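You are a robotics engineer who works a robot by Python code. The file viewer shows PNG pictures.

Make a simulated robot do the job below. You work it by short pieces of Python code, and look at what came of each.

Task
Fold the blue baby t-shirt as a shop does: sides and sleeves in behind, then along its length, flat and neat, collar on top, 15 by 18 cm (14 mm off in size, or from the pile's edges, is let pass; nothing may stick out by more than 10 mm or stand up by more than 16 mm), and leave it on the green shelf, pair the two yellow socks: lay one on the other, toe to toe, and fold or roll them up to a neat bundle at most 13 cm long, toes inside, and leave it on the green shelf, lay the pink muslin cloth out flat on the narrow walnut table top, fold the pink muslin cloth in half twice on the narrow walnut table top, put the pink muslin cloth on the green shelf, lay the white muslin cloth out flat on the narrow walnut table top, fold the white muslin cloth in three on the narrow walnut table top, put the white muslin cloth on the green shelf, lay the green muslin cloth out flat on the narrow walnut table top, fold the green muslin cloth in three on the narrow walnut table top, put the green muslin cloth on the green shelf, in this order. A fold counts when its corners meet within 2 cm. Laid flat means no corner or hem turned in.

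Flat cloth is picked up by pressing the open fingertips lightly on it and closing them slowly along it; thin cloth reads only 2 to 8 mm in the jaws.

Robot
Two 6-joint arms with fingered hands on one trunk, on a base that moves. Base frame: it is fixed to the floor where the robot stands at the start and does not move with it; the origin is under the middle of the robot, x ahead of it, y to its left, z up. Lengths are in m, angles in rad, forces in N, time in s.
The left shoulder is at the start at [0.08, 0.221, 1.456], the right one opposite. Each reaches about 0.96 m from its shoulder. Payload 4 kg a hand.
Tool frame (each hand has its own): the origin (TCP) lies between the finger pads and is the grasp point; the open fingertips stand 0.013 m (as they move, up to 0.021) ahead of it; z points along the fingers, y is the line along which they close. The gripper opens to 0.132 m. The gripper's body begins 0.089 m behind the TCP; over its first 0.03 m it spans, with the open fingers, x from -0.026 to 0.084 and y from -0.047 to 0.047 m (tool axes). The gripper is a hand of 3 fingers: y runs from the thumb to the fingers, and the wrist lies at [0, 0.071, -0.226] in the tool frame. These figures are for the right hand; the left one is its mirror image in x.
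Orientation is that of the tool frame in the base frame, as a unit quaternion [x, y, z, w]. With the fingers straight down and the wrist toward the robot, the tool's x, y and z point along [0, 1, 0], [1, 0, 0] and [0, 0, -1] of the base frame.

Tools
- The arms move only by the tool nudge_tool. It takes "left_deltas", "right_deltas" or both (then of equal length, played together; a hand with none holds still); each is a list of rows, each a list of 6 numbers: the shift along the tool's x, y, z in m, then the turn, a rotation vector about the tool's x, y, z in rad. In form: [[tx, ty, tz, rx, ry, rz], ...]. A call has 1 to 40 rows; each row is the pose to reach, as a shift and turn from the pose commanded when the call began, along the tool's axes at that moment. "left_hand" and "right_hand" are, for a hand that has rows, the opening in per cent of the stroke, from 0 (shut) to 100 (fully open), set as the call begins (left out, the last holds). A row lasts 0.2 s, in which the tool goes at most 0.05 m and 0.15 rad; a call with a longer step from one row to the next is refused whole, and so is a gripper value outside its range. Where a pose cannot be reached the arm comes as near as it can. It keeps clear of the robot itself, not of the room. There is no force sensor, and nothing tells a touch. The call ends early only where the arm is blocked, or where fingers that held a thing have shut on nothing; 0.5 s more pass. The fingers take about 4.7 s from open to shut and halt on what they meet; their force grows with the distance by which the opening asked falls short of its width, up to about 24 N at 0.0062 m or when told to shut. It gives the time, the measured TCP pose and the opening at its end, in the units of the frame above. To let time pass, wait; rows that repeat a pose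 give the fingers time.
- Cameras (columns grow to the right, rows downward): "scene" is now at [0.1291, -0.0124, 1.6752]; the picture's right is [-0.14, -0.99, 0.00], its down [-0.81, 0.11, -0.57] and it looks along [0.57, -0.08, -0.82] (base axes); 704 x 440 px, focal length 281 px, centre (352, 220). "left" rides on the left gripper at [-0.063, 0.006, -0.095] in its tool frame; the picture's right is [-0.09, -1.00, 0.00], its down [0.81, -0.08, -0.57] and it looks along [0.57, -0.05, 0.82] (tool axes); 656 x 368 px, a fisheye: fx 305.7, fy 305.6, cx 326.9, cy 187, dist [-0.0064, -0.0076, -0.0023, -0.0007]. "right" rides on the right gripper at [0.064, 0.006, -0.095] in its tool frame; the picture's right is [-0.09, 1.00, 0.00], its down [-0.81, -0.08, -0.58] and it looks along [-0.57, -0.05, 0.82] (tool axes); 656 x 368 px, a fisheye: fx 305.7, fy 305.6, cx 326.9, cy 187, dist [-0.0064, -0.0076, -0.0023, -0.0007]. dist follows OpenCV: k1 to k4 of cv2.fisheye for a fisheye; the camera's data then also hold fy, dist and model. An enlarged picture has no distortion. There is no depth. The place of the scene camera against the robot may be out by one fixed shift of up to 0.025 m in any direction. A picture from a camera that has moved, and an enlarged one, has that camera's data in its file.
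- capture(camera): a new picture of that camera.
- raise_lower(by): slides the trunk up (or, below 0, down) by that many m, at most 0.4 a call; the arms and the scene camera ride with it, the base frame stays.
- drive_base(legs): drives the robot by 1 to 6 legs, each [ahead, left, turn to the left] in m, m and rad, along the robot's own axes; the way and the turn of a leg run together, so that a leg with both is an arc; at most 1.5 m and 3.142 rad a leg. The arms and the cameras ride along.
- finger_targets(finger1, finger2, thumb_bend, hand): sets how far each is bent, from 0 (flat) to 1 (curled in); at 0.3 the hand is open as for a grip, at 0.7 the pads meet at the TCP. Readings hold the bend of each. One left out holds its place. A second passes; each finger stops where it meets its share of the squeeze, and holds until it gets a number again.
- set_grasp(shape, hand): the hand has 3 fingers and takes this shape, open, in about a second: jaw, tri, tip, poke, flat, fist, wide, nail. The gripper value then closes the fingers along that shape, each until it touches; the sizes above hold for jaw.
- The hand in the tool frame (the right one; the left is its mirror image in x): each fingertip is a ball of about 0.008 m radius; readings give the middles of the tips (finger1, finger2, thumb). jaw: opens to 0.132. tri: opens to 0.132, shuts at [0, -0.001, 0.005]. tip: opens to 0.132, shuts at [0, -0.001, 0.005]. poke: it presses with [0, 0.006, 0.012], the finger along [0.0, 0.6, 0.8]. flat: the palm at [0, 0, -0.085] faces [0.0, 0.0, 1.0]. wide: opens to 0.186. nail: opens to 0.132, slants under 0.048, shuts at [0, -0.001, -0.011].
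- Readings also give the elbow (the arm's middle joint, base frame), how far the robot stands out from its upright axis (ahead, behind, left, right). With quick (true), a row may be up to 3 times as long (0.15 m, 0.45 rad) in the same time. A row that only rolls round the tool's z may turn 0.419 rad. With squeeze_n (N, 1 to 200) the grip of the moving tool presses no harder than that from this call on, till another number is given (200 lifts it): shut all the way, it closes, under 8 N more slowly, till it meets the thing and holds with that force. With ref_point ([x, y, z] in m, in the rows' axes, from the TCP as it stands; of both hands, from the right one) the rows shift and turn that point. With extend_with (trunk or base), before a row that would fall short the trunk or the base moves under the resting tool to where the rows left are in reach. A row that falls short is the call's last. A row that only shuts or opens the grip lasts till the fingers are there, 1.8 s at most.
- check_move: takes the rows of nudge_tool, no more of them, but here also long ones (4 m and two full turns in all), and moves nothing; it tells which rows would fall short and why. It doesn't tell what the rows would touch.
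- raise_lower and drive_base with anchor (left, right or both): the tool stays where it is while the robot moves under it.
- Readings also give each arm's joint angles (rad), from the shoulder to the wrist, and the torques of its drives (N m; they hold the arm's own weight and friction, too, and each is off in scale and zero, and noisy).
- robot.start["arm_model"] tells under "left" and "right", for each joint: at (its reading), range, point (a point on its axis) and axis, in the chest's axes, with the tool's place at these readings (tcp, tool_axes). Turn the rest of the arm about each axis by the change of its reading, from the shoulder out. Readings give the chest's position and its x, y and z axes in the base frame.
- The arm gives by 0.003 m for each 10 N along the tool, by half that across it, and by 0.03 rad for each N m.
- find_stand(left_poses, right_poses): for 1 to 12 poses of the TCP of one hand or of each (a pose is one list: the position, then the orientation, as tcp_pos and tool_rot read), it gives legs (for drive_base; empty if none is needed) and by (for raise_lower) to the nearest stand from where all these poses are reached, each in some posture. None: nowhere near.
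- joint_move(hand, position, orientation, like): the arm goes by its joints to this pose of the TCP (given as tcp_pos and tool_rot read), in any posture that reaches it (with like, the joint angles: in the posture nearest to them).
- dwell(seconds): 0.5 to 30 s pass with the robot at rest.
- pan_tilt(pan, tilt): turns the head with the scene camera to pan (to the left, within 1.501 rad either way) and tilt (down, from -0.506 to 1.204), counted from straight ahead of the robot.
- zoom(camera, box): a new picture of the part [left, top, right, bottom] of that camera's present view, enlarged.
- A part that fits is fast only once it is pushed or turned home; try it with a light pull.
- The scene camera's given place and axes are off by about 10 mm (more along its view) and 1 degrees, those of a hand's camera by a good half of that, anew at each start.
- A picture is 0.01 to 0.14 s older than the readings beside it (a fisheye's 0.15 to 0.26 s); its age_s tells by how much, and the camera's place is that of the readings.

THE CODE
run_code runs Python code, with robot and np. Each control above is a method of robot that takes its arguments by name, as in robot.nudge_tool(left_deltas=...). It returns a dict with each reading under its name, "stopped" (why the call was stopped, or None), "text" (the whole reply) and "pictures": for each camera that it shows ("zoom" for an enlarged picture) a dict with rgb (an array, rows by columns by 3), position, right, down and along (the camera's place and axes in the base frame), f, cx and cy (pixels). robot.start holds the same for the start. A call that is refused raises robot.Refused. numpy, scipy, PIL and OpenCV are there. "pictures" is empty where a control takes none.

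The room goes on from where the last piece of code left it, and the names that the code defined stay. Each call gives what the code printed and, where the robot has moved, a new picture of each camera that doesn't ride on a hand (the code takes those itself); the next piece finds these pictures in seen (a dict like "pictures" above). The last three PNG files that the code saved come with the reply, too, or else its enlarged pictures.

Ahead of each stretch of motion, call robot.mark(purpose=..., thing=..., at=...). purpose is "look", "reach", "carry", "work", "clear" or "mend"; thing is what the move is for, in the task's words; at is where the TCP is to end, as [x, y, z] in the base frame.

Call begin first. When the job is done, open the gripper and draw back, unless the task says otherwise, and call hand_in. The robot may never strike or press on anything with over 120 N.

Request:
begin()

```text
The code runs in /workdir/runs/start0.
clock: 0.0
left_tcp_pos: [0.5739, 0.4012, 0.9248]
left_tool_rot: [0.685, 0.685, 0.224, 0.104]
left_grip_width: 0.1318
left_shape: jaw
left_bend: [0.3, 0.3, 0.3]
left_fingertips: [[-0.0122, 0.0739, 0.0047], [0.0116, 0.0737, 0.0056], [0.0003, -0.0746, 0.0041]]
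left_joint angles: [0.3, 0.262, 0.0, 1.576, -0.236, -2.004, -0.323]
left_joint torques: [0.65, 13.73, -0.12, 8.42, -0.19, 0.03, -0.04]
left_elbow: [0.208, 0.26, 1.103]
right_tcp_pos: [0.268, -0.2096, 1.5067]
right_tool_rot: [0.706, 0.708, 0.001, 0.001]
right_grip_width: 0.1318
right_shape: jaw
right_bend: [0.3, 0.3, 0.3]
right_fingertips: [[0.0119, 0.0736, 0.0049], [-0.0123, 0.074, 0.0052], [0.0001, -0.0744, 0.0038]]
right_joint angles: [-0.042, 1.353, 0.0, 2.258, -0.028, 1.981, 0.021]
right_joint torques: [-0.48, 18.75, -0.36, -1.07, -0.15, -0.52, -0.14]
right_elbow: [0.454, -0.205, 1.411]
trunk travel left (down, up): [-0.708, 0.132]
robot x, y, heading: [-0.0017, 0.002, 0.0]
stands out: [0.65, 0.29, 0.42, 0.3]
chest position: [0.0041, 0.0006, 1.4554]
chest axes: [[1.0, 0.0, -0.0028], [0.0, 1.0, -0.0004], [0.0028, 0.0004, 1.0]]
head pan, tilt: [-0.138, 0.958]
at 0 s; pictures: scene
```

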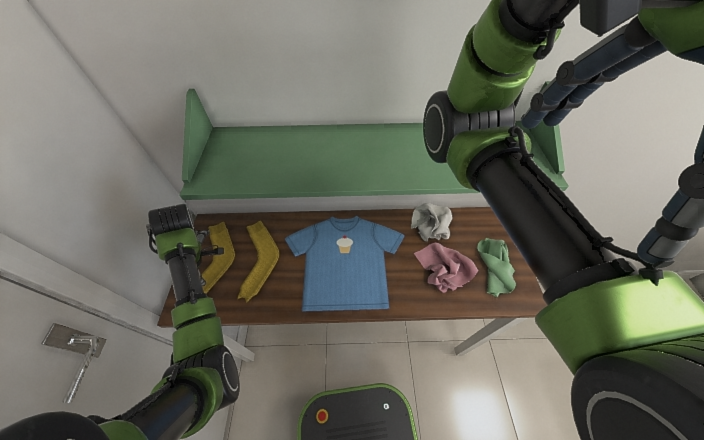

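```python
import json, pprint
s=robot.start
print(s.keys())
for k,v in s.items():
    if k not in('pictures','text'): print(k, v)
p=s['pictures']['scene']
print({k:v for k,v in p.items() if k!='rgb'})
z=robot.zoom(camera='scene',box=[150,180,410,343])
print({k:v for k,v in z['pictures']['zoom'].items() if k!='rgb'})
z2=robot.zoom(camera='scene',box=[380,180,580,343])
z3=robot.zoom(camera='scene',box=[150,70,600,343])
```

```text
dict_keys(['stopped', 'text', 'clock', 'left_tcp_pos', 'left_tool_rot', 'left_grip_width', 'left_shape', 'left_bend', 'left_fingertips', 'left_joint angles', 'left_joint torques', 'left_elbow', 'right_tcp_pos', 'right_tool_rot', 'right_grip_width', 'right_shape', 'right_bend', 'right_fingertips', 'right_joint angles', 'right_joint torques', 'right_elbow', 'trunk travel left (down, up)', 'robot x, y, heading', 'stands out', 'chest position', 'chest axes', 'head pan, tilt', 'pictures', 'arm_model'])
stopped None
clock 0.0
left_tcp_pos [0.5739, 0.4012, 0.9248]
left_tool_rot [0.685, 0.685, 0.224, 0.104]
left_grip_width 0.1318
left_shape jaw
left_bend [0.3, 0.3, 0.3]
left_fingertips [[-0.0122, 0.0739, 0.0047], [0.0116, 0.0737, 0.0056], [0.0003, -0.0746, 0.0041]]
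left_joint angles [0.3, 0.262, 0.0, 1.576, -0.236, -2.004, -0.323]
left_joint torques [0.65, 13.73, -0.12, 8.42, -0.19, 0.03, -0.04]
left_elbow [0.208, 0.26, 1.103]
right_tcp_pos [0.268, -0.2096, 1.5067]
right_tool_rot [0.706, 0.708, 0.001, 0.001]
right_grip_width 0.1318
right_shape jaw
right_bend [0.3, 0.3, 0.3]
right_fingertips [[0.0119, 0.0736, 0.0049], [-0.0123, 0.074, 0.0052], [0.0001, -0.0744, 0.0038]]
right_joint angles [-0.042, 1.353, 0.0, 2.258, -0.028, 1.981, 0.021]
right_joint torques [-0.48, 18.75, -0.36, -1.07, -0.15, -0.52, -0.14]
right_elbow [0.454, -0.205, 1.411]
trunk travel left (down, up) [-0.708, 0.132]
robot x, y, heading [-0.0017, 0.002, 0.0]
stands out [0.65, 0.29, 0.42, 0.3]
chest position [0.0041, 0.0006, 1.4554]
chest axes [[1.0, 0.0, -0.0028], [0.0, 1.0, -0.0004], [0.0028, 0.0004, 1.0]]
head pan, tilt [-0.138, 0.958]
arm_model {'left': {'at': [0.30037, 0.26145, 0.0, 1.57533, -0.23527, -2.00294, -0.32271], 'range': [[-1.8675, 1.8675], [-1.15192, 2.16421], [0.0, 0.0], [0.03491, 2.56563], [-2.86234, 2.86234], [-2.00713, 2.00713], [-3.00197, 3.00197]], 'point': [[0.0756, 0.2202, 0.104], [0.0759, 0.2203, 0.0004], [0.104, 0.2289, -0.1082], [0.2045, 0.2599, -0.3516], [0.3149, 0.2941, -0.3591], [0.5291, 0.3605, -0.2974], [0.5134, 0.3711, -0.3647]], 'axis': [[-0.0028, -0.0004, 1.0], [0.2958, -0.9552, 0.0005], [0.0, 0.0, 0.0], [0.2958, -0.9552, 0.0005], [-0.9209, -0.2853, -0.2656], [0.3469, -0.9107, -0.2242], [0.2241, -0.1517, 0.9627]], 'slides': [False, False, False, False, False, False, False], 'tcp': [0.5687, 0.4005, -0.527], 'tool_axes': [[-0.0402, 0.9855, 0.1647], [0.89, -0.0396, 0.4543], [0.4543, 0.1648, -0.8755]]}, 'right': {'at': [-0.04259, 1.35263, 0.0, 2.25898, -0.02845, 1.98008, 0.02094], 'range': [[-1.8675, 1.8675], [-1.15192, 2.16421], [0.0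, 0.0], [0.03491, 2.56563], [-2.86234, 2.86234], [-2.00713, 2.00713], [-3.00197, 3.00197]], 'point': [[0.0756, -0.2214, 0.1039], [0.0759, -0.2214, 0.0003], [0.1857, -0.2167, -0.0238], [0.45, -0.2054, -0.0428], [0.434, -0.2062, 0.0719], [0.3282, -0.2107, 0.279], [0.2837, -0.2108, 0.2249]], 'axis': [[0.0028, 0.0004, -1.0], [0.0426, -0.9991, -0.0003], [0.0, 0.0, 0.0], [0.0426, -0.9991, -0.0003], [-0.4549, -0.0196, 0.8903], [0.0173, -0.9998, -0.0132], [-0.6358, -0.0008, -0.7719]], 'slides': [False, False, False, False, False, False, False], 'tcp': [0.2595, -0.2108, 0.0527], 'tool_axes': [[-0.0011, 1.0, -0.0001], [1.0, 0.0011, 0.0091], [0.0091, -0.0001, -1.0]]}}
{'position': array([ 0.1291, -0.0124,  1.6752]), 'right': array([-1.376e-01, -9.905e-01,  8.000e-04]), 'down': array([-0.8118,  0.1123, -0.573 ]), 'along': array([ 0.5674, -0.0795, -0.8196]), 'f': 281.4, 'cx': 352.0, 'cy': 220.0, 'age_s': 0.026}
{'position': array([ 0.1291, -0.0124,  1.6752]), 'right': array([-1.376e-01, -9.905e-01,  8.000e-04]), 'down': array([-0.8118,  0.1123, -0.573 ]), 'along': array([ 0.5674, -0.0795, -0.8196]), 'f': 759.7, 'cx': 546.4, 'cy': 108.0, 'age_s': 0.026}
at 0 s; pictures: 002_zoom.png, 003_zoom.png, 004_zoom.png
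```

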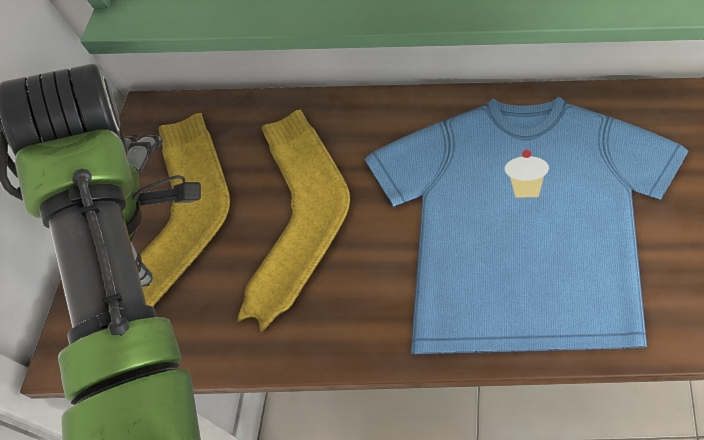

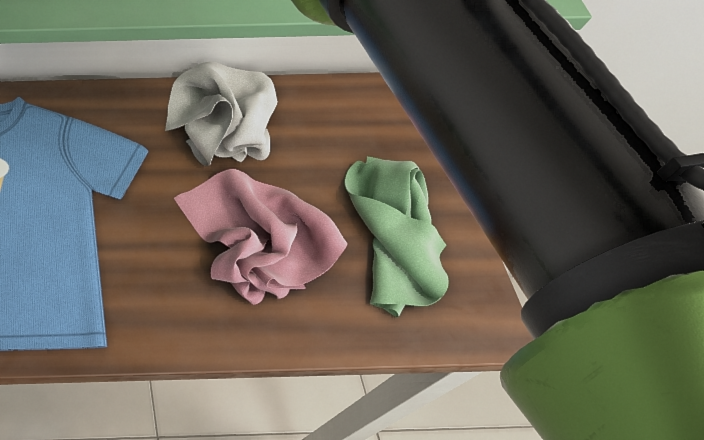

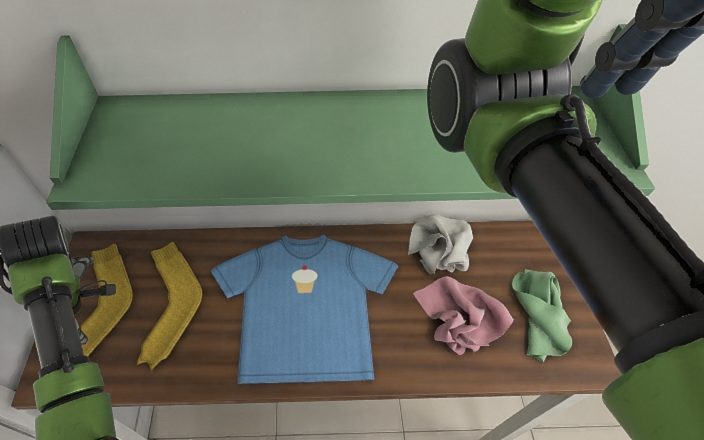

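```python
import numpy as np, cv2
from PIL import Image
from scipy.spatial.transform import Rotation as Rot
def save(img,name,scale=1):
    im=Image.fromarray(np.asarray(img).astype(np.uint8))
    if scale!=1: im=im.resize((int(im.width*scale),int(im.height*scale)),Image.LANCZOS)
    im.save(name)
def cap(c):
    r=robot.capture(camera=c); return r['pictures'][c]
L0=cap('left'); R0=cap('right'); S0=cap('scene')
for p in (L0,R0): print({k:v for k,v in p.items() if k!='rgb'})
save(L0['rgb'],'L0.png',2); save(R0['rgb'],'R0.png',2); save(S0['rgb'],'S0.png',2)
import inspect
print([m for m in dir(robot) if not m.startswith('_')])
```

```text
{'position': array([0.5399, 0.323 , 1.0002]), 'right': array([-0.8851, -0.0517, -0.4625]), 'down': array([-0.3579,  0.711 ,  0.6054]), 'along': array([ 0.2975,  0.7014, -0.6477]), 'f': 305.7, 'cx': 326.9, 'cy': 187.0, 'fy': 305.6, 'dist': array([-0.0064, -0.0076, -0.0023, -0.0007]), 'model': 'fisheye', 'age_s': 0.22}
{'position': array([ 0.2741, -0.1456,  1.6021]), 'right': array([ 0.9958, -0.0919,  0.0032]), 'down': array([-0.077 , -0.8145,  0.5749]), 'along': array([-0.0502, -0.5728, -0.8182]), 'f': 305.7, 'cx': 326.9, 'cy': 187.0, 'fy': 305.6, 'dist': array([-0.0064, -0.0076, -0.0023, -0.0007]), 'model': 'fisheye', 'age_s': 0.201}
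['Refused', 'start']
at 0 s; pictures: L0.png, R0.png, S0.png
```

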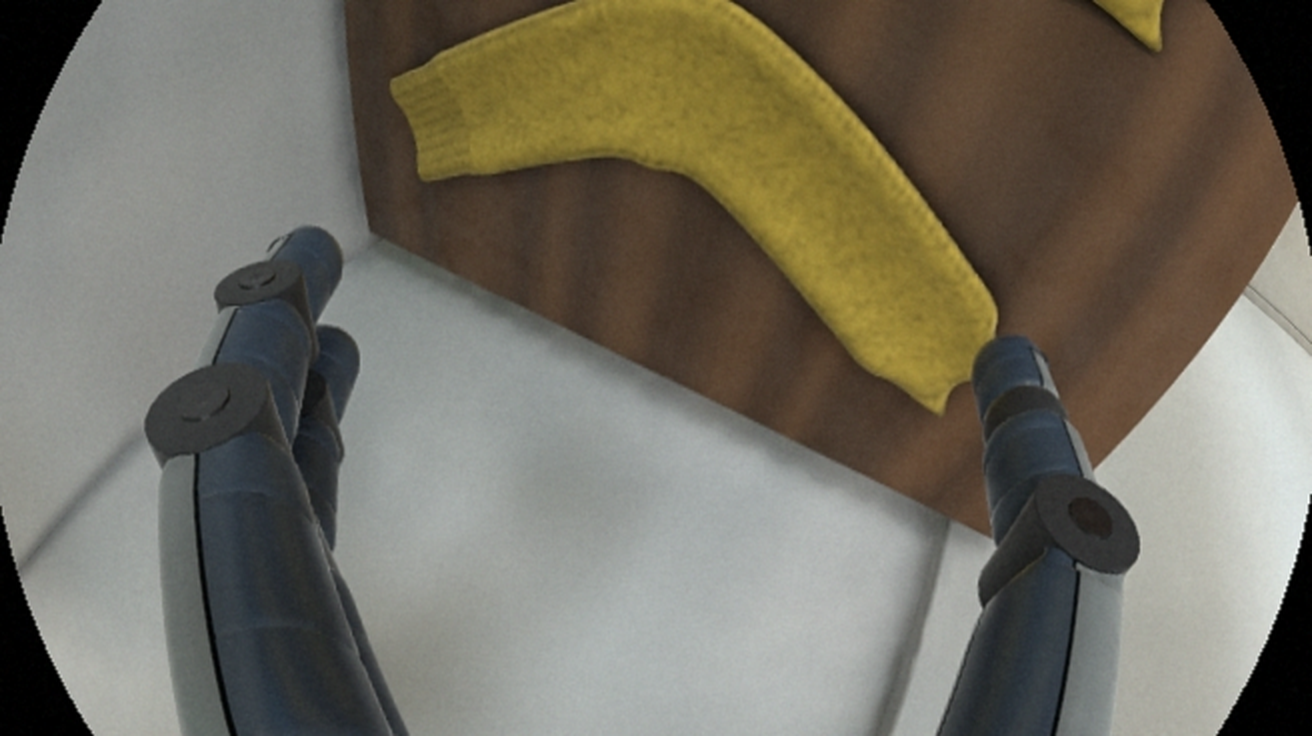

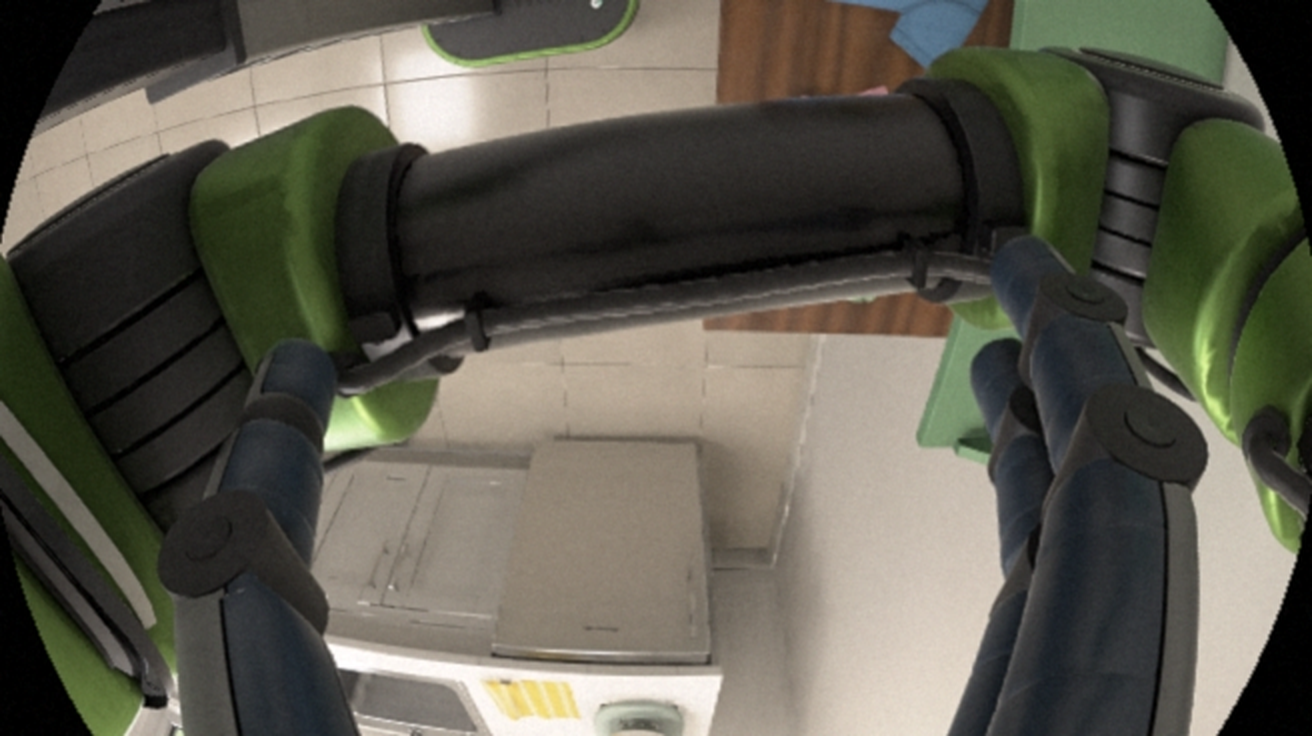

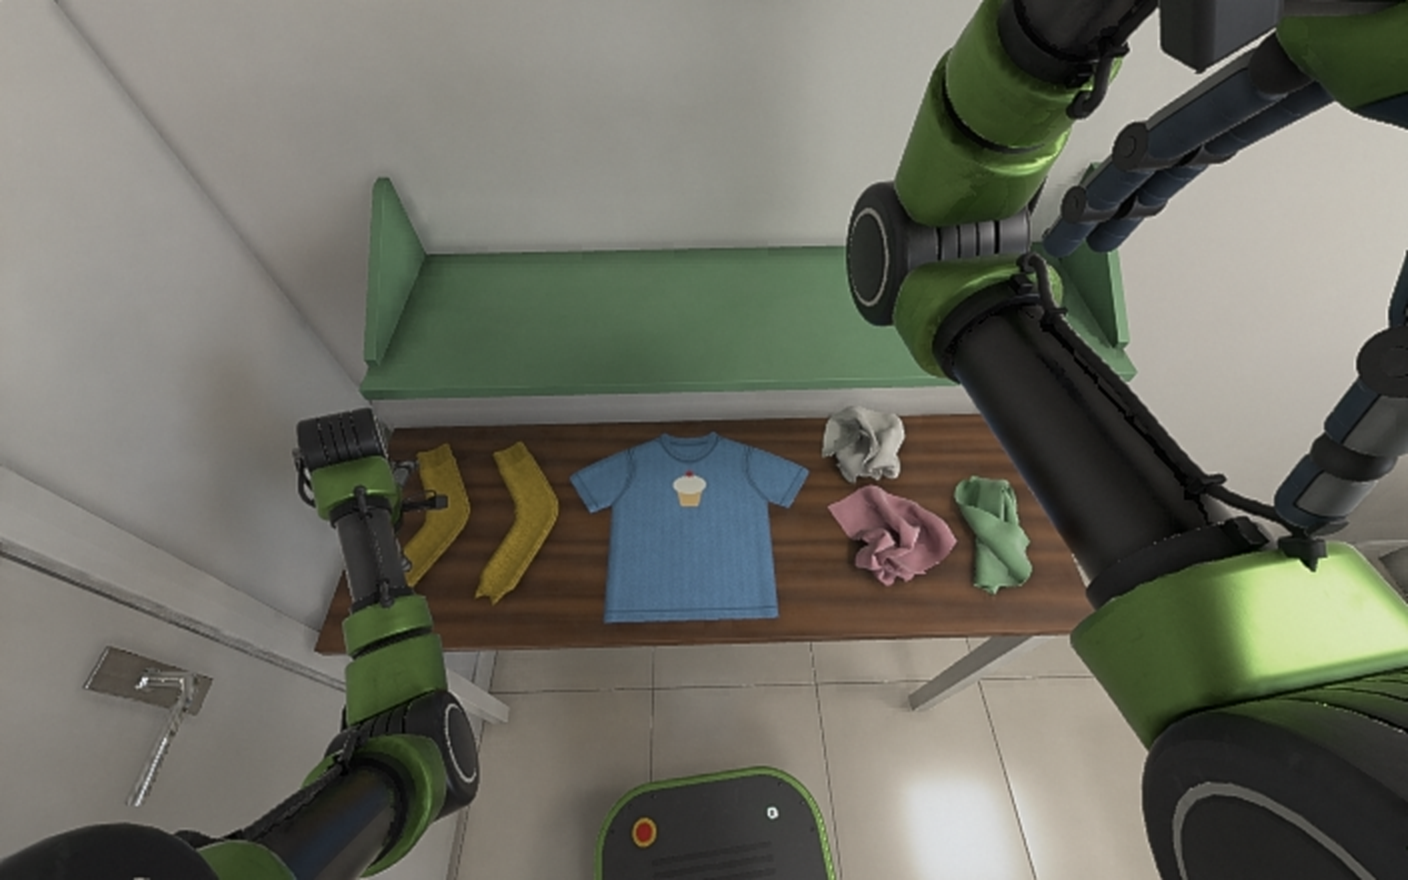

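```python
def ray(p,u,v):
    if p.get('model')=='fisheye':
        x=(u-p['cx'])/p['f']; y=(v-p['cy'])/p['fy']; td=np.hypot(x,y); th=td; k=p['dist']
        for i in range(20):
            th=td/(1+k[0]*th**2+k[1]*th**4+k[2]*th**6+k[3]*th**8)
        d=np.array([x/td*np.sin(th),y/td*np.sin(th),np.cos(th)]) if td>1e-9 else np.array([0,0,1.])
    else:
        d=np.array([(u-p['cx'])/p['f'],(v-p['cy'])/p['f'],1.])
    w=d[0]*p['right']+d[1]*p['down']+d[2]*p['along']
    return np.array(p['position'],float), w/np.linalg.norm(w)
def proj(p,P):
    P=np.asarray(P,float); d=P-p['position']
    x=d@p['right']; y=d@p['down']; z=d@p['along']
    if p.get('model')=='fisheye':
        r=np.hypot(x,y); th=np.arctan2(r,z); k=p['dist']
        td=th*(1+k[0]*th**2+k[1]*th**4+k[2]*th**6+k[3]*th**8)
        return np.stack([p['cx']+p['f']*td*x/(r+1e-12),p['cy']+p['fy']*td*y/(r+1e-12)],-1)
    return np.stack([p['cx']+p['f']*x/z,p['cy']+p['f']*y/z],-1)
def onz(p,u,v,z):
    o,d=ray(p,u,v); return o+d*(z-o[2])/d[2]
def tri(*rays):
    A=np.zeros((3,3));b=np.zeros(3)
    for o,d in rays:
        M=np.eye(3)-np.outer(d,d);A+=M;b+=M@o
    P=np.linalg.solve(A,b)
    return P,[float(np.linalg.norm(np.cross(P-o,d))) for o,d in rays]
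np.set_printoptions(precision=4,suppress=True,linewidth=160)
Z1=z['pictures']['zoom'];Z2=z2['pictures']['zoom'];Z3=z3['pictures']['zoom']
for a,b in [((368,231),(129,91)),((391,79),(201,113)),((421,181),(160,126)),((1160,50),(238,321)),((1160,50),(262,332)),((998,540),(22,393))]:
    print(tri(ray(L0,a[0]/2,a[1]/2),ray(Z1,*b)))
```

```text
(array([0.8351, 0.497 , 0.8065]), [0.013140023116792462, 0.013140023116792481])
(array([0.8185, 0.4081, 0.7718]), [0.01182338531788931, 0.011823385317889304])
(array([0.7619, 0.4412, 0.8162]), [0.013988210552614615, 0.013988210552614814])
(array([0.48  , 0.3166, 0.7951]), [0.011824854526971094, 0.011824854526971186])
(array([0.4729, 0.3083, 0.7604]), [0.021583584356775605, 0.02158358435677589])
(array([0.4365, 0.5418, 0.8031]), [0.009255021373902775, 0.009255021373902704])
at 0 s; pictures: none, as the robot has not moved
```

```python
def ortho(p,z,xr,yr,res=0.001,grid=0.05,lab=True,interp=cv2.INTER_CUBIC):
    # picture: up=+x, right=-y
    xs=np.arange(xr[1],xr[0],-res); ys=np.arange(yr[1],yr[0],-res)
    X,Y=np.meshgrid(xs,ys,indexing='ij')
    P=np.stack([X,Y,np.full_like(X,z)],-1)
    uv=proj(p,P).astype(np.float32)
    bad=((P-p['position'])@p['along'])<=0.0
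    uv[bad]=-10
    im=cv2.remap(np.ascontiguousarray(p['rgb']),uv[...,0],uv[...,1],interp)
    if grid:
        ov=im.copy()
        for gx in np.arange(np.ceil(xr[0]/grid)*grid,xr[1],grid):
            r=int(round((xr[1]-gx)/res)); cv2.line(ov,(0,r),(im.shape[1],r),(255,255,255),1)
        for gy in np.arange(np.ceil(yr[0]/grid)*grid,yr[1],grid):
            c=int(round((yr[1]-gy)/res)); cv2.line(ov,(c,0),(c,im.shape[0]),(255,255,255),1)
        im=cv2.addWeighted(im,0.78,ov,0.22,0)
        for gx in np.arange(np.ceil(xr[0]/grid)*grid,xr[1],grid):
            r=int(round((xr[1]-gx)/res)); cv2.putText(im,'%.2f'%gx,(2,r-2),cv2.FONT_HERSHEY_SIMPLEX,0.4,(255,255,0),1)
        for gy in np.arange(np.ceil(yr[0]/grid)*grid,yr[1],grid):
            c=int(round((yr[1]-gy)/res)); cv2.putText(im,'%.2f'%gy,(c-15,12),cv2.FONT_HERSHEY_SIMPLEX,0.4,(255,255,0),1)
    return im
save(ortho(Z3,0.80,(0.25,0.95),(-0.8,0.65),0.001),'o.png')
save(ortho(L0,0.80,(0.35,0.95),(0.1,0.65),0.001),'o2.png')
zz=robot.zoom(camera='scene',box=[275,205,415,320])['pictures']['zoom']
save(zz['rgb'],'shirt.png',2)
```

```text
at 0 s; pictures: o.png, o2.png, shirt.png
```

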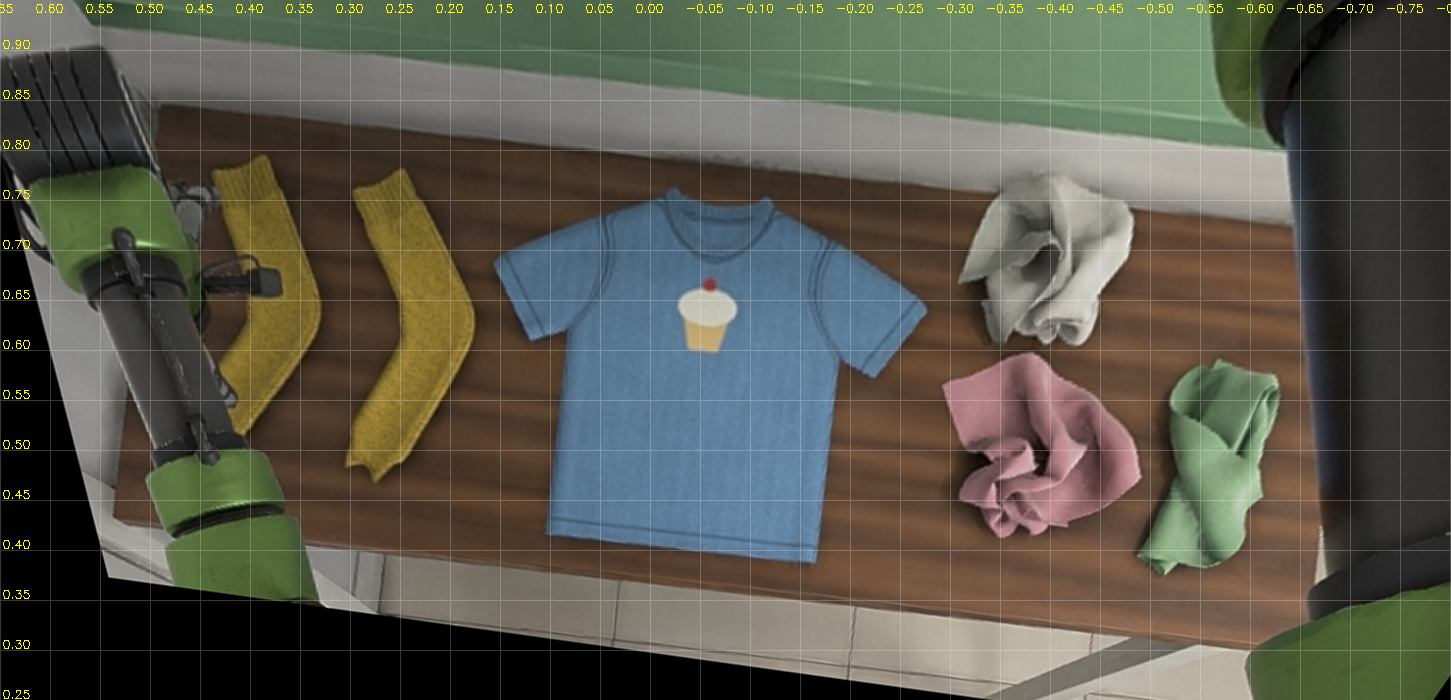

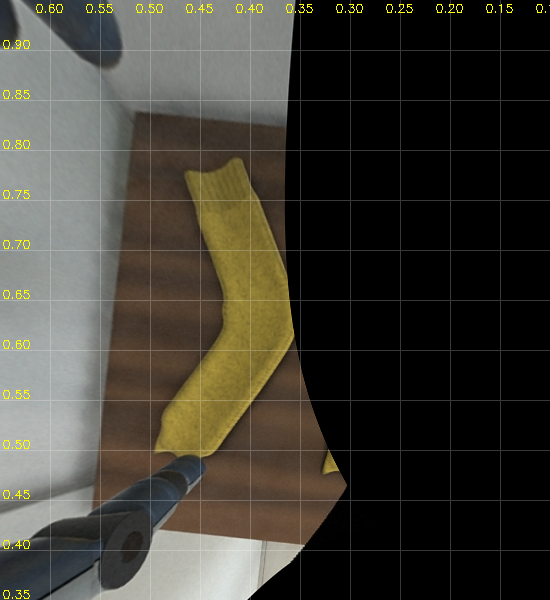

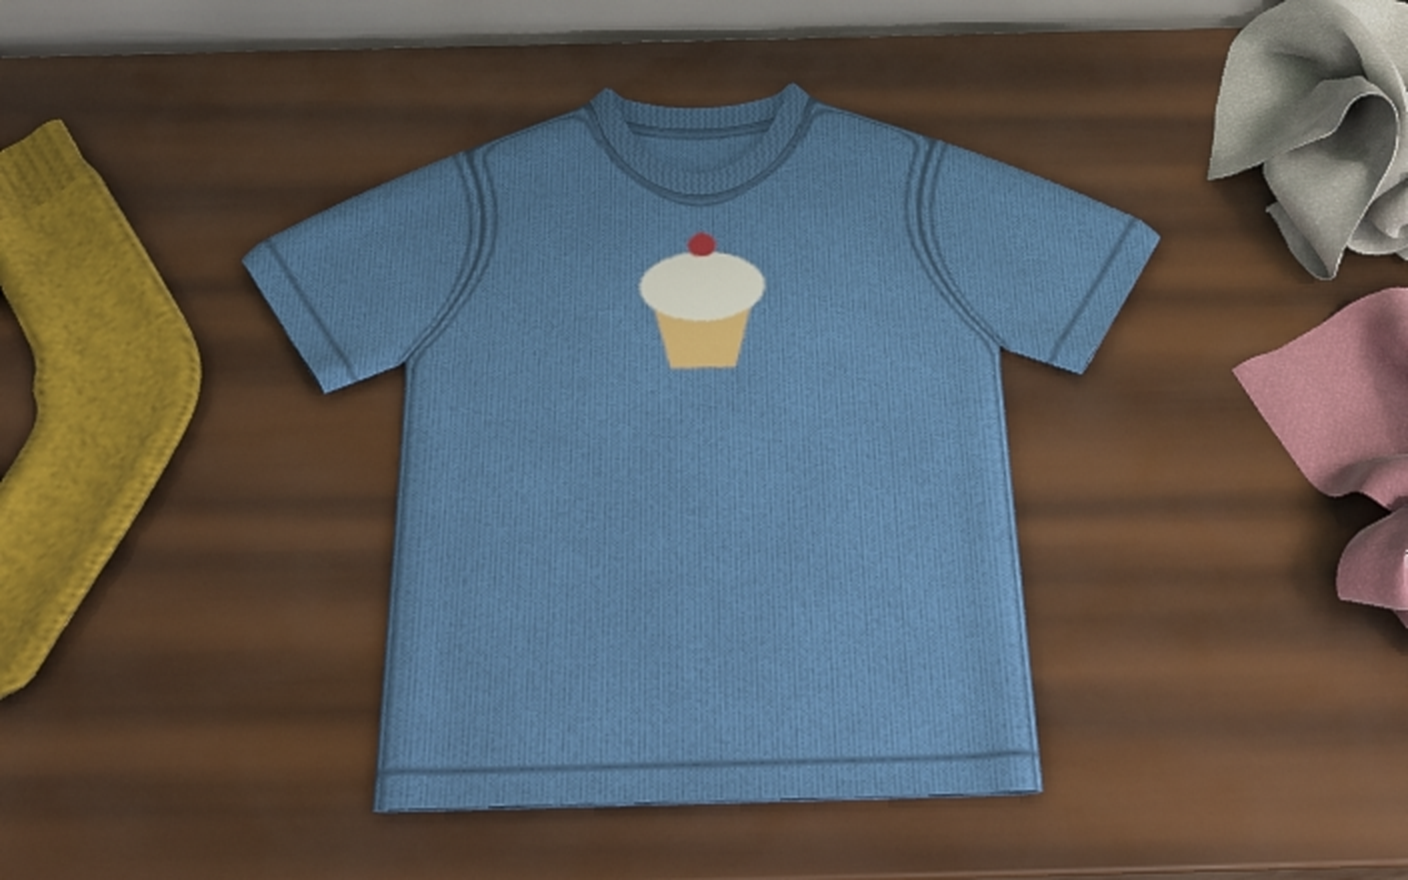

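```python
Zs=robot.zoom(camera='scene',box=[165,80,265,225])['pictures']['zoom']
Zs2=robot.zoom(camera='scene',box=[490,70,590,215])['pictures']['zoom']
save(Zs['rgb'],'a.png',2);save(Zs2['rgb'],'b.png',2)
a=onz(Z3,74,231,0.8);b=onz(Z3,536,221,0.8);print(a,b)
d=(a-b)/np.linalg.norm(a-b); n=np.array([d[1],-d[0],0]); print('n',n,np.degrees(np.arctan2(n[1],n[0])),a@n)
for uv in [(98,96),(260,93),(428,90)]:
    o,r=ray(Z3,*uv); 
    for off in (0,0.01,0.02):
        P=o+r*(a@n+off-o@n)/(r@n); print(uv,off,P)
for zs in (1.05,1.1,1.12):
    for uv in [(50,200),(250,196),(480,190),(652,187)]:
        P=onz(Z3,*uv,zs); print(zs,uv,P,P@n,P@d)
print(onz(Z3,14,406,0.8)@n,onz(Z3,14,406,0.8)@d,onz(Z3,600,391,0.8)@n,a@d,b@d)
```

```text
[0.8468 0.4891 0.8   ] [ 0.7203 -0.652   0.8   ]
n [ 0.9939 -0.1101  0.    ] -6.323959162439415 0.7877364646074058
(98, 96) 0 [0.823  0.2749 1.1902]
(98, 96) 0.01 [0.8336 0.2793 1.1828]
(98, 96) 0.02 [0.8441 0.2836 1.1755]
(260, 93) 0 [ 0.7919 -0.0057  1.1908]
(260, 93) 0.01 [ 0.802  -0.0056  1.1835]
(260, 93) 0.02 [ 0.8121 -0.0055  1.1761]
(428, 90) 0 [ 0.7593 -0.2999  1.1913]
(428, 90) 0.01 [ 0.7689 -0.3043  1.1839]
(428, 90) 0.02 [ 0.7785 -0.3087  1.1765]
1.05 (50, 200) [0.7214 0.4022 1.05  ] 0.6727452407746317 0.4792557438678079
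1.05 (250, 196) [0.6805 0.0348 1.05  ] 0.6725119278331954 0.1095573260018698
1.05 (480, 190) [ 0.636  -0.3956  1.05  ] 0.6757158049660447 -0.3231848703355686
1.05 (652, 187) [ 0.5986 -0.7216  1.05  ] 0.6744294153050452 -0.6512769315414524
1.1 (50, 200) [0.6741 0.3691 1.1   ] 0.6293139421986381 0.44107916580727086
1.1 (250, 196) [0.6364 0.031  1.1   ] 0.6290992883216162 0.1009471601187111
1.1 (480, 190) [ 0.5955 -0.365   1.1   ] 0.6320469372768543 -0.2971867351680685
1.1 (652, 187) [ 0.561  -0.6649  1.1   ] 0.6308634258676942 -0.5990398279473779
1.12 (50, 200) [0.6551 0.3558 1.12  ] 0.6119414227682407 0.425808534583056
1.12 (250, 196) [0.6188 0.0295 1.12  ] 0.6117342325169844 0.0975030937654476
1.12 (480, 190) [ 0.5793 -0.3527  1.12  ] 0.6145793902011782 -0.2867874811010684
1.12 (652, 187) [ 0.546  -0.6422  1.12  ] 0.613437030092754 -0.5781449865097481
0.3706176252954917 0.5748797784107346 0.367825397752295 0.5793586845200154 -0.5686694399092327
at 0 s; pictures: a.png, b.png
```

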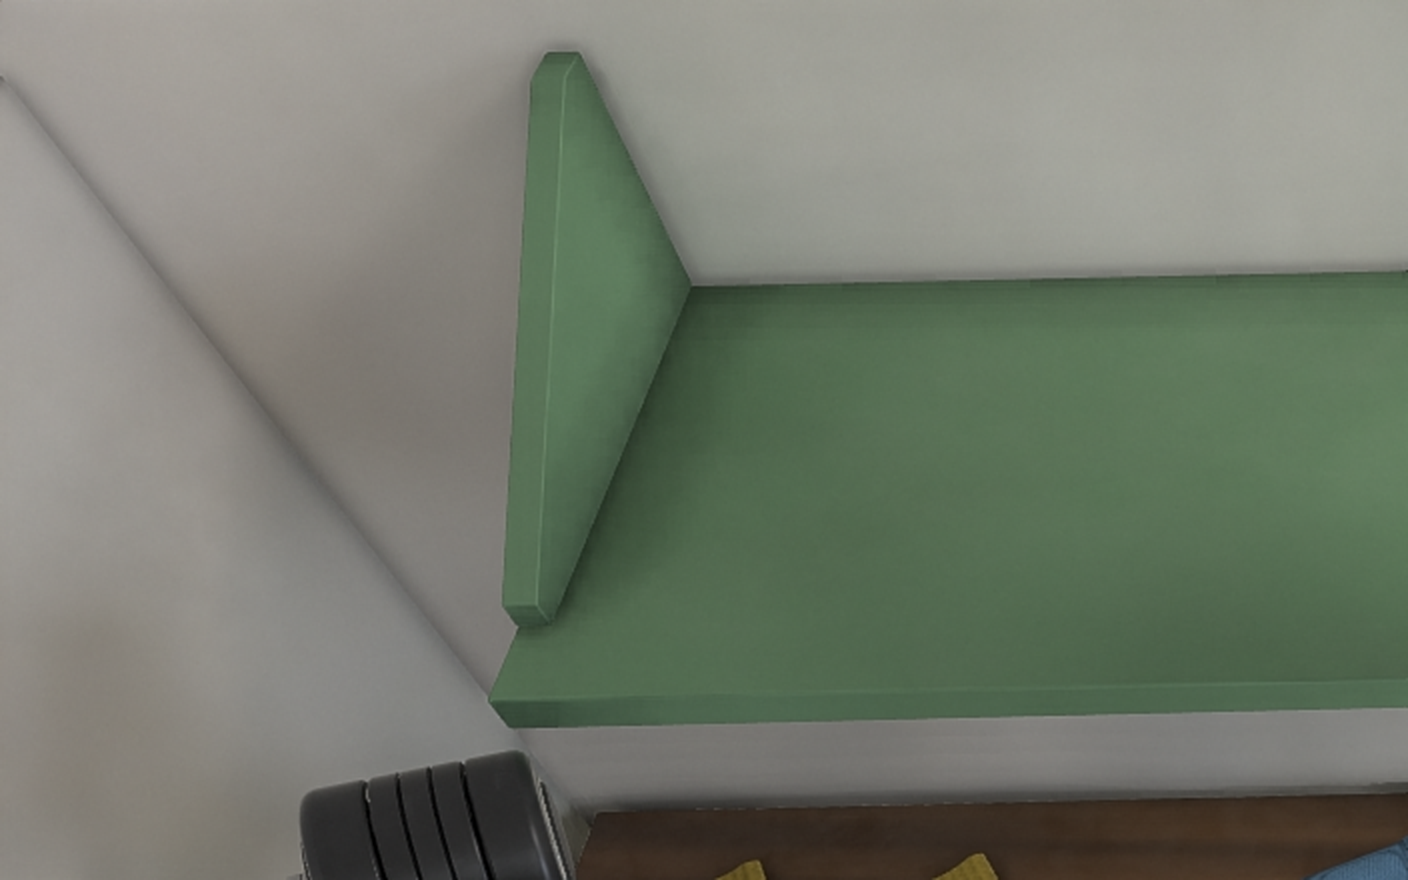

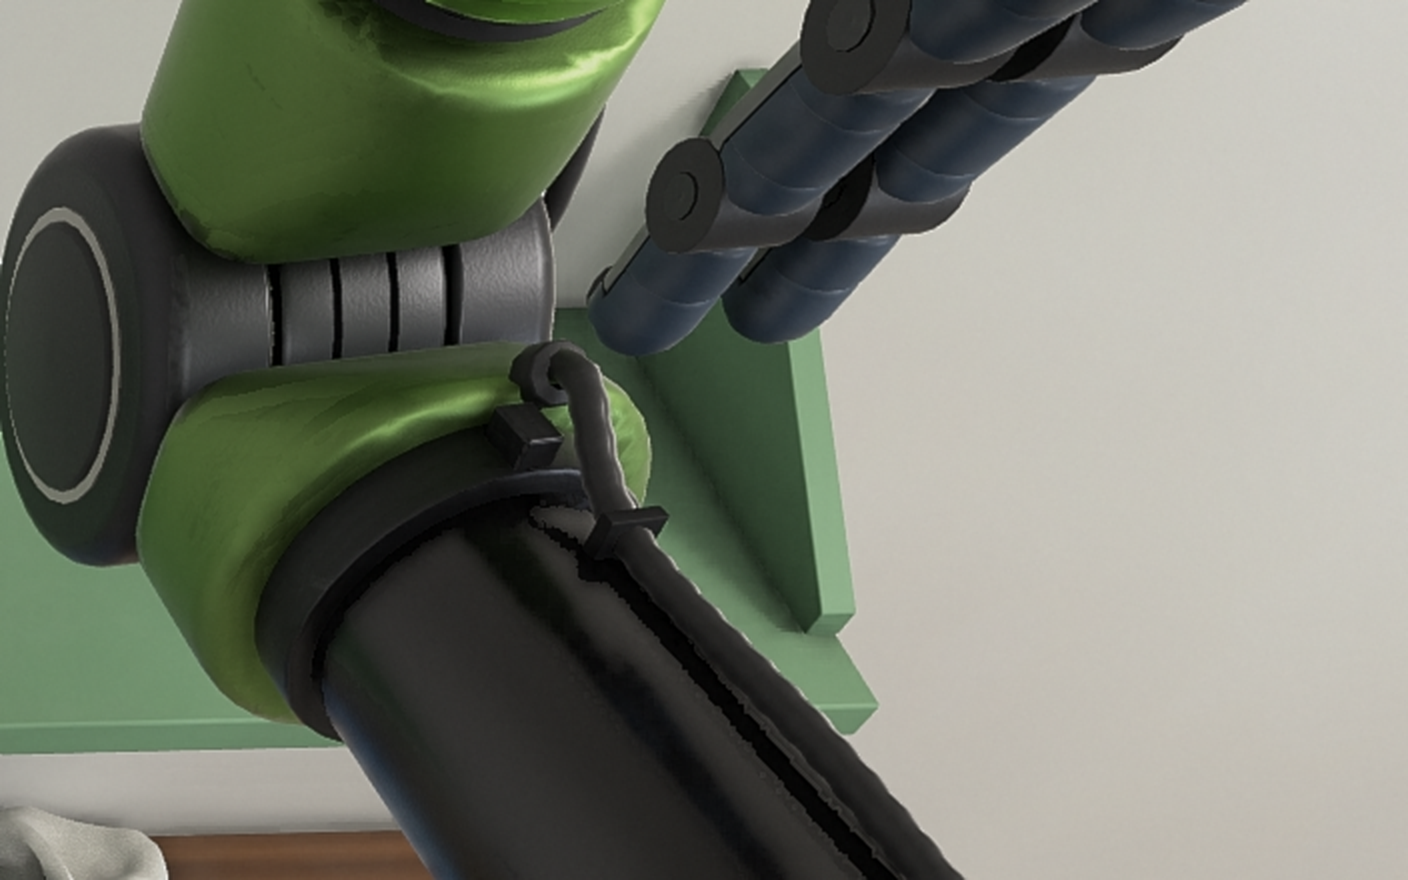

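```python
lib=r'''
import numpy as np, cv2
from scipy.spatial.transform import Rotation as Rot, Slerp
from scipy.optimize import least_squares
AM=robot.start['arm_model']
IDX=[0,1,3,4,5,6]
def rotm(a,t):
    a=np.asarray(a,float);a=a/np.linalg.norm(a)
    K=np.array([[0,-a[2],a[1]],[a[2],0,-a[0]],[-a[1],a[0],0]])
    return np.eye(3)+np.sin(t)*K+(1-np.cos(t))*K@K
def fk_chest(h,q):
    m=AM[h];R=np.eye(3);t=np.zeros(3);pts=[];axs=[]
    for i in range(7):
        p=np.array(m['point'][i]);a=np.array(m['axis'][i])
        pts.append(R@p+t);axs.append(R@a)
        if i==2: continue
        Ri=rotm(a,q[i]-m['at'][i]); t=R@(p-Ri@p)+t; R=R@Ri
    T=np.array(m['tool_axes']).T
    U_,_,V_=np.linalg.svd(T);T=U_@V_
    return R@np.array(m['tcp'])+t,R@T,np.array(pts),np.array(axs)
def chest_of(r):
    C=np.array(r['chest axes']).T;U_,_,V_=np.linalg.svd(C)
    return np.array(r['chest position']),U_@V_
def fk(h,q,ch):
    p,R,pts,axs=fk_chest(h,q);c,C=ch
    return C@p+c,C@R,pts@C.T+c,axs@C.T
def ik(h,p,R,q0,ch,it=60,lim=True):
    q=np.array(q0,float);rg=np.array(AM[h]['range'])
    for k in range(it):
        pp,RR,pts,axs=fk(h,q,ch)
        e=np.r_[p-pp,0.3*Rot.from_matrix(R@RR.T).as_rotvec()]
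        if np.linalg.norm(e)<1e-5:break
        J=np.array([np.r_[np.cross(axs[i],pp-pts[i]),0.3*axs[i]] for i in IDX]).T
        dq=J.T@np.linalg.solve(J@J.T+1e-5*np.eye(6),e)
        m=np.abs(dq).max()
        if m>0.3:dq*=0.3/m
        q[IDX]+=dq
        if lim:q=np.clip(q,rg[:,0],rg[:,1])
    return q,np.linalg.norm(e)
def ik_all(h,p,R,ch):
    out=[]
    for q5 in(-2.3,-0.8,0.8,2.3):
        for q6 in(-1.2,1.2):
            for q7 in(-2.2,0,2.2):
                q,e=ik(h,p,R,[0,0.5,0,1.2,q5,q6,q7],ch)
                if e<1e-4 and not any(np.abs(q-o).max()<0.02 for o in out):out.append(q)
    return out
def margin(h,q):
    rg=np.array(AM[h]['range']);return min(np.minimum(q-rg[:,0],rg[:,1]-q)[IDX])
'''
open('lib1.py','w').write(lib);exec(lib)
st=robot.start;ch=chest_of(st)
for h in('left','right'):
    p,R,pts,axs=fk(h,st[h+'_joint angles'],ch);print(p,st[h+'_tcp_pos'],Rot.from_matrix(R).as_quat(),st[h+'_tool_rot']);print(pts)
    print('wrist in tool',R.T@(pts[5]-p),'p6',R.T@(pts[6]-p),'axis7',R.T@axs[6])
TH=np.radians(-6.32)
RT=rotm([0,0,1],TH)
def W(u,v,z): return RT@np.array([u,v,z],float)
def T(P): return np.asarray(P)@RT
def ori(yaw,pitch=0,roll=0):
    # yaw 0: tool y = -u (wrist toward robot, thumb far); yaw>0 turns hand CCW seen from above
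    # pitch>0: fingers point toward +u ; roll>0: fingers point toward +v (table axes)
    R0=np.array([[0,-1,0],[-1,0,0],[0,0,-1.]]).T
    return RT@rotm([0,1,0],-np.radians(pitch))@rotm([1,0,0],np.radians(roll))@rotm([0,0,1],np.radians(yaw))@R0
for dz in(0,-0.1):
  c2=(ch[0]+[0,0,dz],ch[1])
  for h,v in(('left',0.145),('right',-0.105)):
    for u in(0.42,0.74):
        for yaw in(0,20,-20,90,-90,180):
            sols=ik_all(h,W(u,v,0.81),ori(yaw),c2)
            print(dz,h,u,yaw,[np.round(q[IDX],2).tolist() for q in sols])
```

```text
[0.5715 0.4009 0.9272] [0.5739, 0.4012, 0.9248] [0.685  0.6849 0.2251 0.1047] [0.685, 0.685, 0.224, 0.104]
[[0.08   0.2208 1.5591]
 [0.08   0.2209 1.4555]
 [0.1079 0.2295 1.3468]
 [0.2078 0.2604 1.1032]
 [0.3182 0.2945 1.0955]
 [0.5325 0.3609 1.1569]
 [0.5167 0.3715 1.0896]]
wrist in tool [-0.      0.0707 -0.2256] p6 [-0.      0.0257 -0.1721] axis7 [ 0.      0.6428 -0.766 ]
[ 0.264  -0.2104  1.5076] [0.268, -0.2096, 1.5067] [0.7068 0.7074 0.0021 0.0026] [0.706, 0.708, 0.001, 0.001]
[[ 0.08   -0.2208  1.5592]
 [ 0.08   -0.2208  1.4556]
 [ 0.1897 -0.2162  1.4312]
 [ 0.454  -0.205   1.4116]
 [ 0.4384 -0.2058  1.5263]
 [ 0.3333 -0.2101  1.7338]
 [ 0.2887 -0.2103  1.6798]]
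wrist in tool [ 0.      0.0708 -0.2257] p6 [-0.      0.0258 -0.172 ] axis7 [-0.     -0.6428  0.7661]
0 left 0.42 0 [[-0.39, -0.2, 1.75, -0.23, -0.88, -2.78]]
0 left 0.42 20 [[-0.46, -0.16, 1.72, -0.5, -1.04, -2.3], [-0.46, -0.17, 1.72, 2.64, 1.04, 0.84]]
0 left 0.42 -20 [[-0.31, -0.2, 1.75, 0.13, -0.86, 2.94]]
0 left 0.42 90 [[-0.51, 0.05, 1.5, -0.65, -1.8, -1.24], [-0.51, 0.05, 1.5, 2.49, 1.8, 1.9]]
0 left 0.42 -90 [[-0.14, -0.04, 1.59, 0.7, -1.54, 1.59], [-0.15, -0.04, 1.59, -2.44, 1.54, -1.56]]
0 left 0.42 180 []
0 left 0.74 0 []
0 left 0.74 20 []
0 left 0.74 -20 []
0 left 0.74 90 []
0 left 0.74 -90 []
0 left 0.74 180 []
0 right 0.42 0 [[-0.3, -0.3, 1.83, -0.33, -0.91, -2.61], [-0.3, -0.3, 1.83, 2.81, 0.91, 0.53]]
0 right 0.42 20 []
0 right 0.42 -20 [[-0.37, -0.26, 1.8, -0.56, -1.1, -2.17], [-0.37, -0.26, 1.8, 2.58, 1.1, 0.98]]
0 right 0.42 90 [[0.0, -0.16, 1.72, 0.7, -1.49, 1.64], [0.0, -0.16, 1.72, -2.45, 1.49, -1.5]]
0 right 0.42 -90 [[-0.4, -0.05, 1.6, -0.63, -1.88, -1.16], [-0.4, -0.05, 1.6, 2.51, 1.88, 1.99]]
0 right 0.42 180 []
0 right 0.74 0 [[-0.07, 0.69, 0.53, -0.23, -0.54, -2.8]]
0 right 0.74 20 [[-0.03, 0.69, 0.52, 0.26, -0.54, 2.76]]
0 right 0.74 -20 [[-0.11, 0.78, 0.34, -0.65, -0.61, -2.13], [-0.11, 0.79, 0.34, 2.49, 0.61, 1.02], [-0.11, 0.91, 0.08, -0.79, -0.51, -1.96]]
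0 right 0.74 90 []
0 right 0.74 -90 []
0 right 0.74 180 []
-0.1 left 0.42 0 [[-0.39, -0.19, 2.03, -0.19, -1.17, -2.85]]
-0.1 left 0.42 20 [[-0.46, -0.16, 2.01, -0.44, -1.3, -2.45], [-0.46, -0.16, 2.01, 2.7, 1.3, 0.69]]
-0.1 left 0.42 -20 [[-0.31, -0.19, 2.04, 0.11, -1.15, 2.98]]
-0.1 left 0.42 90 []
-0.1 left 0.42 -90 [[-0.14, -0.03, 1.88, 0.71, -1.76, 1.78], [-0.15, -0.03, 1.88, -2.43, 1.76, -1.37]]
-0.1 left 0.42 180 []
-0.1 left 0.74 0 [[-0.25, 0.75, 0.72, -0.12, -0.78, -2.95]]
-0.1 left 0.74 20 [[-0.28, 0.79, 0.64, -0.44, -0.85, -2.43], [-0.28, 0.79, 0.64, 2.7, 0.85, 0.71]]
-0.1 left 0.74 -20 [[-0.21, 0.76, 0.71, 0.23, -0.8, 2.79]]
-0.1 left 0.74 90 []
-0.1 left 0.74 -90 []
-0.1 left 0.74 180 []
-0.1 right 0.42 0 [[-0.3, -0.3, 2.12, -0.28, -1.18, -2.72]]
-0.1 right 0.42 20 []
-0.1 right 0.42 -20 [[-0.37, -0.26, 2.09, -0.51, -1.35, -2.32], [-0.37, -0.26, 2.09, 2.63, 1.35, 0.82]]
-0.1 right 0.42 90 [[0.0, -0.16, 2.0, 0.7, -1.71, 1.83], [0.0, -0.16, 2.0, -2.44, 1.71, -1.31]]
-0.1 right 0.42 -90 []
-0.1 right 0.42 180 []
-0.1 right 0.74 0 [[-0.07, 0.56, 1.05, -0.15, -0.93, -2.91]]
-0.1 right 0.74 20 [[-0.03, 0.56, 1.05, 0.16, -0.93, 2.88]]
-0.1 right 0.74 -20 [[-0.11, 0.59, 1.0, -0.42, -1.02, -2.45], [-0.11, 0.59, 1.0, 2.72, 1.02, 0.69]]
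-0.1 right 0.74 90 [[0.06, 0.86, 0.51, 0.71, -1.39, 1.48], [0.06, 0.86, 0.51, -2.43, 1.38, -1.66]]
-0.1 right 0.74 -90 []
-0.1 right 0.74 180 []
at 0 s; pictures: none, as the robot has not moved
```

```python
lib2=r'''
ENV=dict(zt=0.80,un=0.37,uw=0.79,us=0.555,zs0=1.155,zs1=1.185,vl=0.585,vs0=-0.52,vs1=0.42)
def boxd(P,lo,hi):
    lo=np.array(lo);hi=np.array(hi)
    d=np.maximum(lo-P,P-hi)
    return np.linalg.norm(np.maximum(d,0))+min(d.max(),0)
def spheres(h,q,ch,op=0.04):
    p,R,pts,axs=fk(h,q,ch);sg=1 if h=='right' else -1
    S=[('elbow',pts[3],0.065)]
    for t in(0.35,0.7):S.append(('upper',pts[1]*(1-t)+pts[3]*t,0.06))
    fa=axs[4]*np.sign(axs[4]@(pts[5]-pts[4]))
    for d,r in((0.27,0.055),(0.2,0.05),(0.13,0.045),(0.07,0.048)):S.append(('fore',pts[5]-fa*d,r))
    for s in(-0.018,0.018):S.append(('wrist',pts[5]+s*axs[5],0.047))
    S.append(('flange',pts[6],0.047))
    for x,y,z,r,nm in((0,0,-0.115,0.04,'palm'),(0,0.03,-0.11,0.03,'palm'),(0,-0.03,-0.11,0.03,'palm'),(0.066*sg,0.006,-0.098,0.024,'cam'),(0,op/2+0.03,-0.05,0.024,'fing'),(0,-op/2-0.03,-0.05,0.016,'fing')):
        S.append((nm,p+R@np.array([x,y,z]),r))
    return S
def env_clear(S):
    E=ENV;best=(9,'','')
    for nm,P,r in S:
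        t=T(P)
        for on,d in(('table',boxd(t,[E['un'],-0.575,E['zt']-0.03],[E['uw'],0.58,E['zt']])),('shelf',boxd(t,[E['us'],E['vs0'],E['zs0']],[E['uw'],E['vs1'],E['zs1']])),
                    ('brL',boxd(t,[E['us']+0.04,E['vs1']-0.02,E['zs0']],[E['uw'],E['vs1'],E['zs1']+0.12])),('brR',boxd(t,[E['us']+0.04,E['vs0'],E['zs0']],[E['uw'],E['vs0']+0.02,E['zs1']+0.12])),
                    ('wall',E['uw']-t[0]),('lwall',E['vl']-t[1])):
            if d-r<best[0]:best=(round(float(d-r),3),nm,on)
    return best
def arm_clear(A,B):
    best=(9,'','')
    for n1,P1,r1 in A:
        for n2,P2,r2 in B:
            d=np.linalg.norm(P1-P2)-r1-r2
            if d<best[0]:best=(round(float(d),3),n1,n2)
    return best
'''
open('lib2.py','w').write(lib2);exec(lib2)
for h,v,yaw in(('left',0.145,5),('right',-0.095,0)):
  for (u,zz_) in((0.42,1.0),):
    q1,e=ik(h,W(u,v,zz_),ori(yaw),[-0.3,-0.2,0,2,-0.3,-1.2,-2.7],ch);q0=np.array(st[h+'_joint angles'])
    print(h,q1,e)
    for t in np.linspace(0,1,11):
        q=q0+(q1-q0)*t;p,R,pts,_=fk(h,q,ch)
        print(round(t,1),T(p),'z',T(R[:,2]),env_clear(spheres(h,q,ch,0.13)))
```

```text
left [-0.4053 -0.11    0.      2.2327 -0.2436 -1.4644 -2.8165] 5.763359856779785e-07
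0.0 [0.5239 0.4614 0.9272] z [ 0.4309  0.2136 -0.8767] (0.01, 'wrist', 'shelf')
0.1 [0.5417 0.407  0.9331] z [ 0.5045  0.0462 -0.8622] (0.013, 'wrist', 'shelf')
0.2 [0.5481 0.3525 0.94  ] z [ 0.5153 -0.1211 -0.8484] (0.019, 'wrist', 'shelf')
0.3 [0.5438 0.301  0.9472] z [ 0.4693 -0.2672 -0.8416] (0.029, 'wrist', 'shelf')
0.4 [0.5306 0.2553 0.954 ] z [ 0.3796 -0.3744 -0.846 ] (0.041, 'wrist', 'shelf')
0.5 [0.5112 0.2174 0.9601] z [ 0.2648 -0.4304 -0.8629] (0.05, 'flange', 'shelf')
0.6 [0.4886 0.1882 0.9658] z [ 0.1461 -0.4298 -0.891 ] (0.056, 'flange', 'shelf')
0.7 [0.4659 0.1678 0.9716] z [ 0.0447 -0.3748 -0.926 ] (0.066, 'flange', 'shelf')
0.8 [0.4458 0.1551 0.9785] z [-0.021  -0.2745 -0.9614] (0.079, 'flange', 'shelf')
0.9 [0.4301 0.1483 0.9876] z [-0.0379 -0.1435 -0.9889] (0.081, 'palm', 'shelf')
1.0 [0.42  0.145 1.   ] z [-0. -0. -1.] (0.084, 'palm', 'shelf')
right [-0.3303 -0.2097  0.      2.3252 -0.2792 -1.4703 -2.7662] 5.926219519044268e-07
0.0 [ 0.2856 -0.18    1.5076] z [ 0.0067 -0.     -1.    ] (0.176, 'elbow', 'shelf')
0.1 [ 0.2191 -0.1546  1.5275] z [-0.4962  0.1145 -0.8606] (0.128, 'elbow', 'shelf')
0.2 [ 0.189  -0.1267  1.5892] z [-0.8593  0.2227 -0.4604] (0.097, 'elbow', 'shelf')
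0.3 [ 0.217  -0.0928  1.6629] z [-0.9359  0.3444  0.0738] (0.094, 'elbow', 'shelf')
0.4 [ 0.3036 -0.052   1.7092] z [-0.6866  0.4888  0.5382] (0.106, 'fore', 'shelf')
0.5 [ 0.4253 -0.0089  1.6938] z [-0.2082  0.6382  0.7412] (0.121, 'fore', 'shelf')
0.6 [0.5423 0.0262 1.6028] z [0.3036 0.7453 0.5936] (0.145, 'fore', 'shelf')
0.7 [0.614  0.0406 1.4492] z [0.6415 0.7516 0.1537] (0.144, 'fing', 'wall')
0.8 [0.6148 0.0248 1.269 ] z [ 0.6791  0.6174 -0.3971] (0.039, 'fing', 'shelf')
0.9 [ 0.543  -0.0231  1.107 ] z [ 0.4232  0.3481 -0.8365] (-0.016, 'fing', 'shelf')
1.0 [ 0.42  -0.095  1.   ] z [ 0.  0. -1.] (0.084, 'palm', 'shelf')
at 0 s; pictures: none, as the robot has not moved
```

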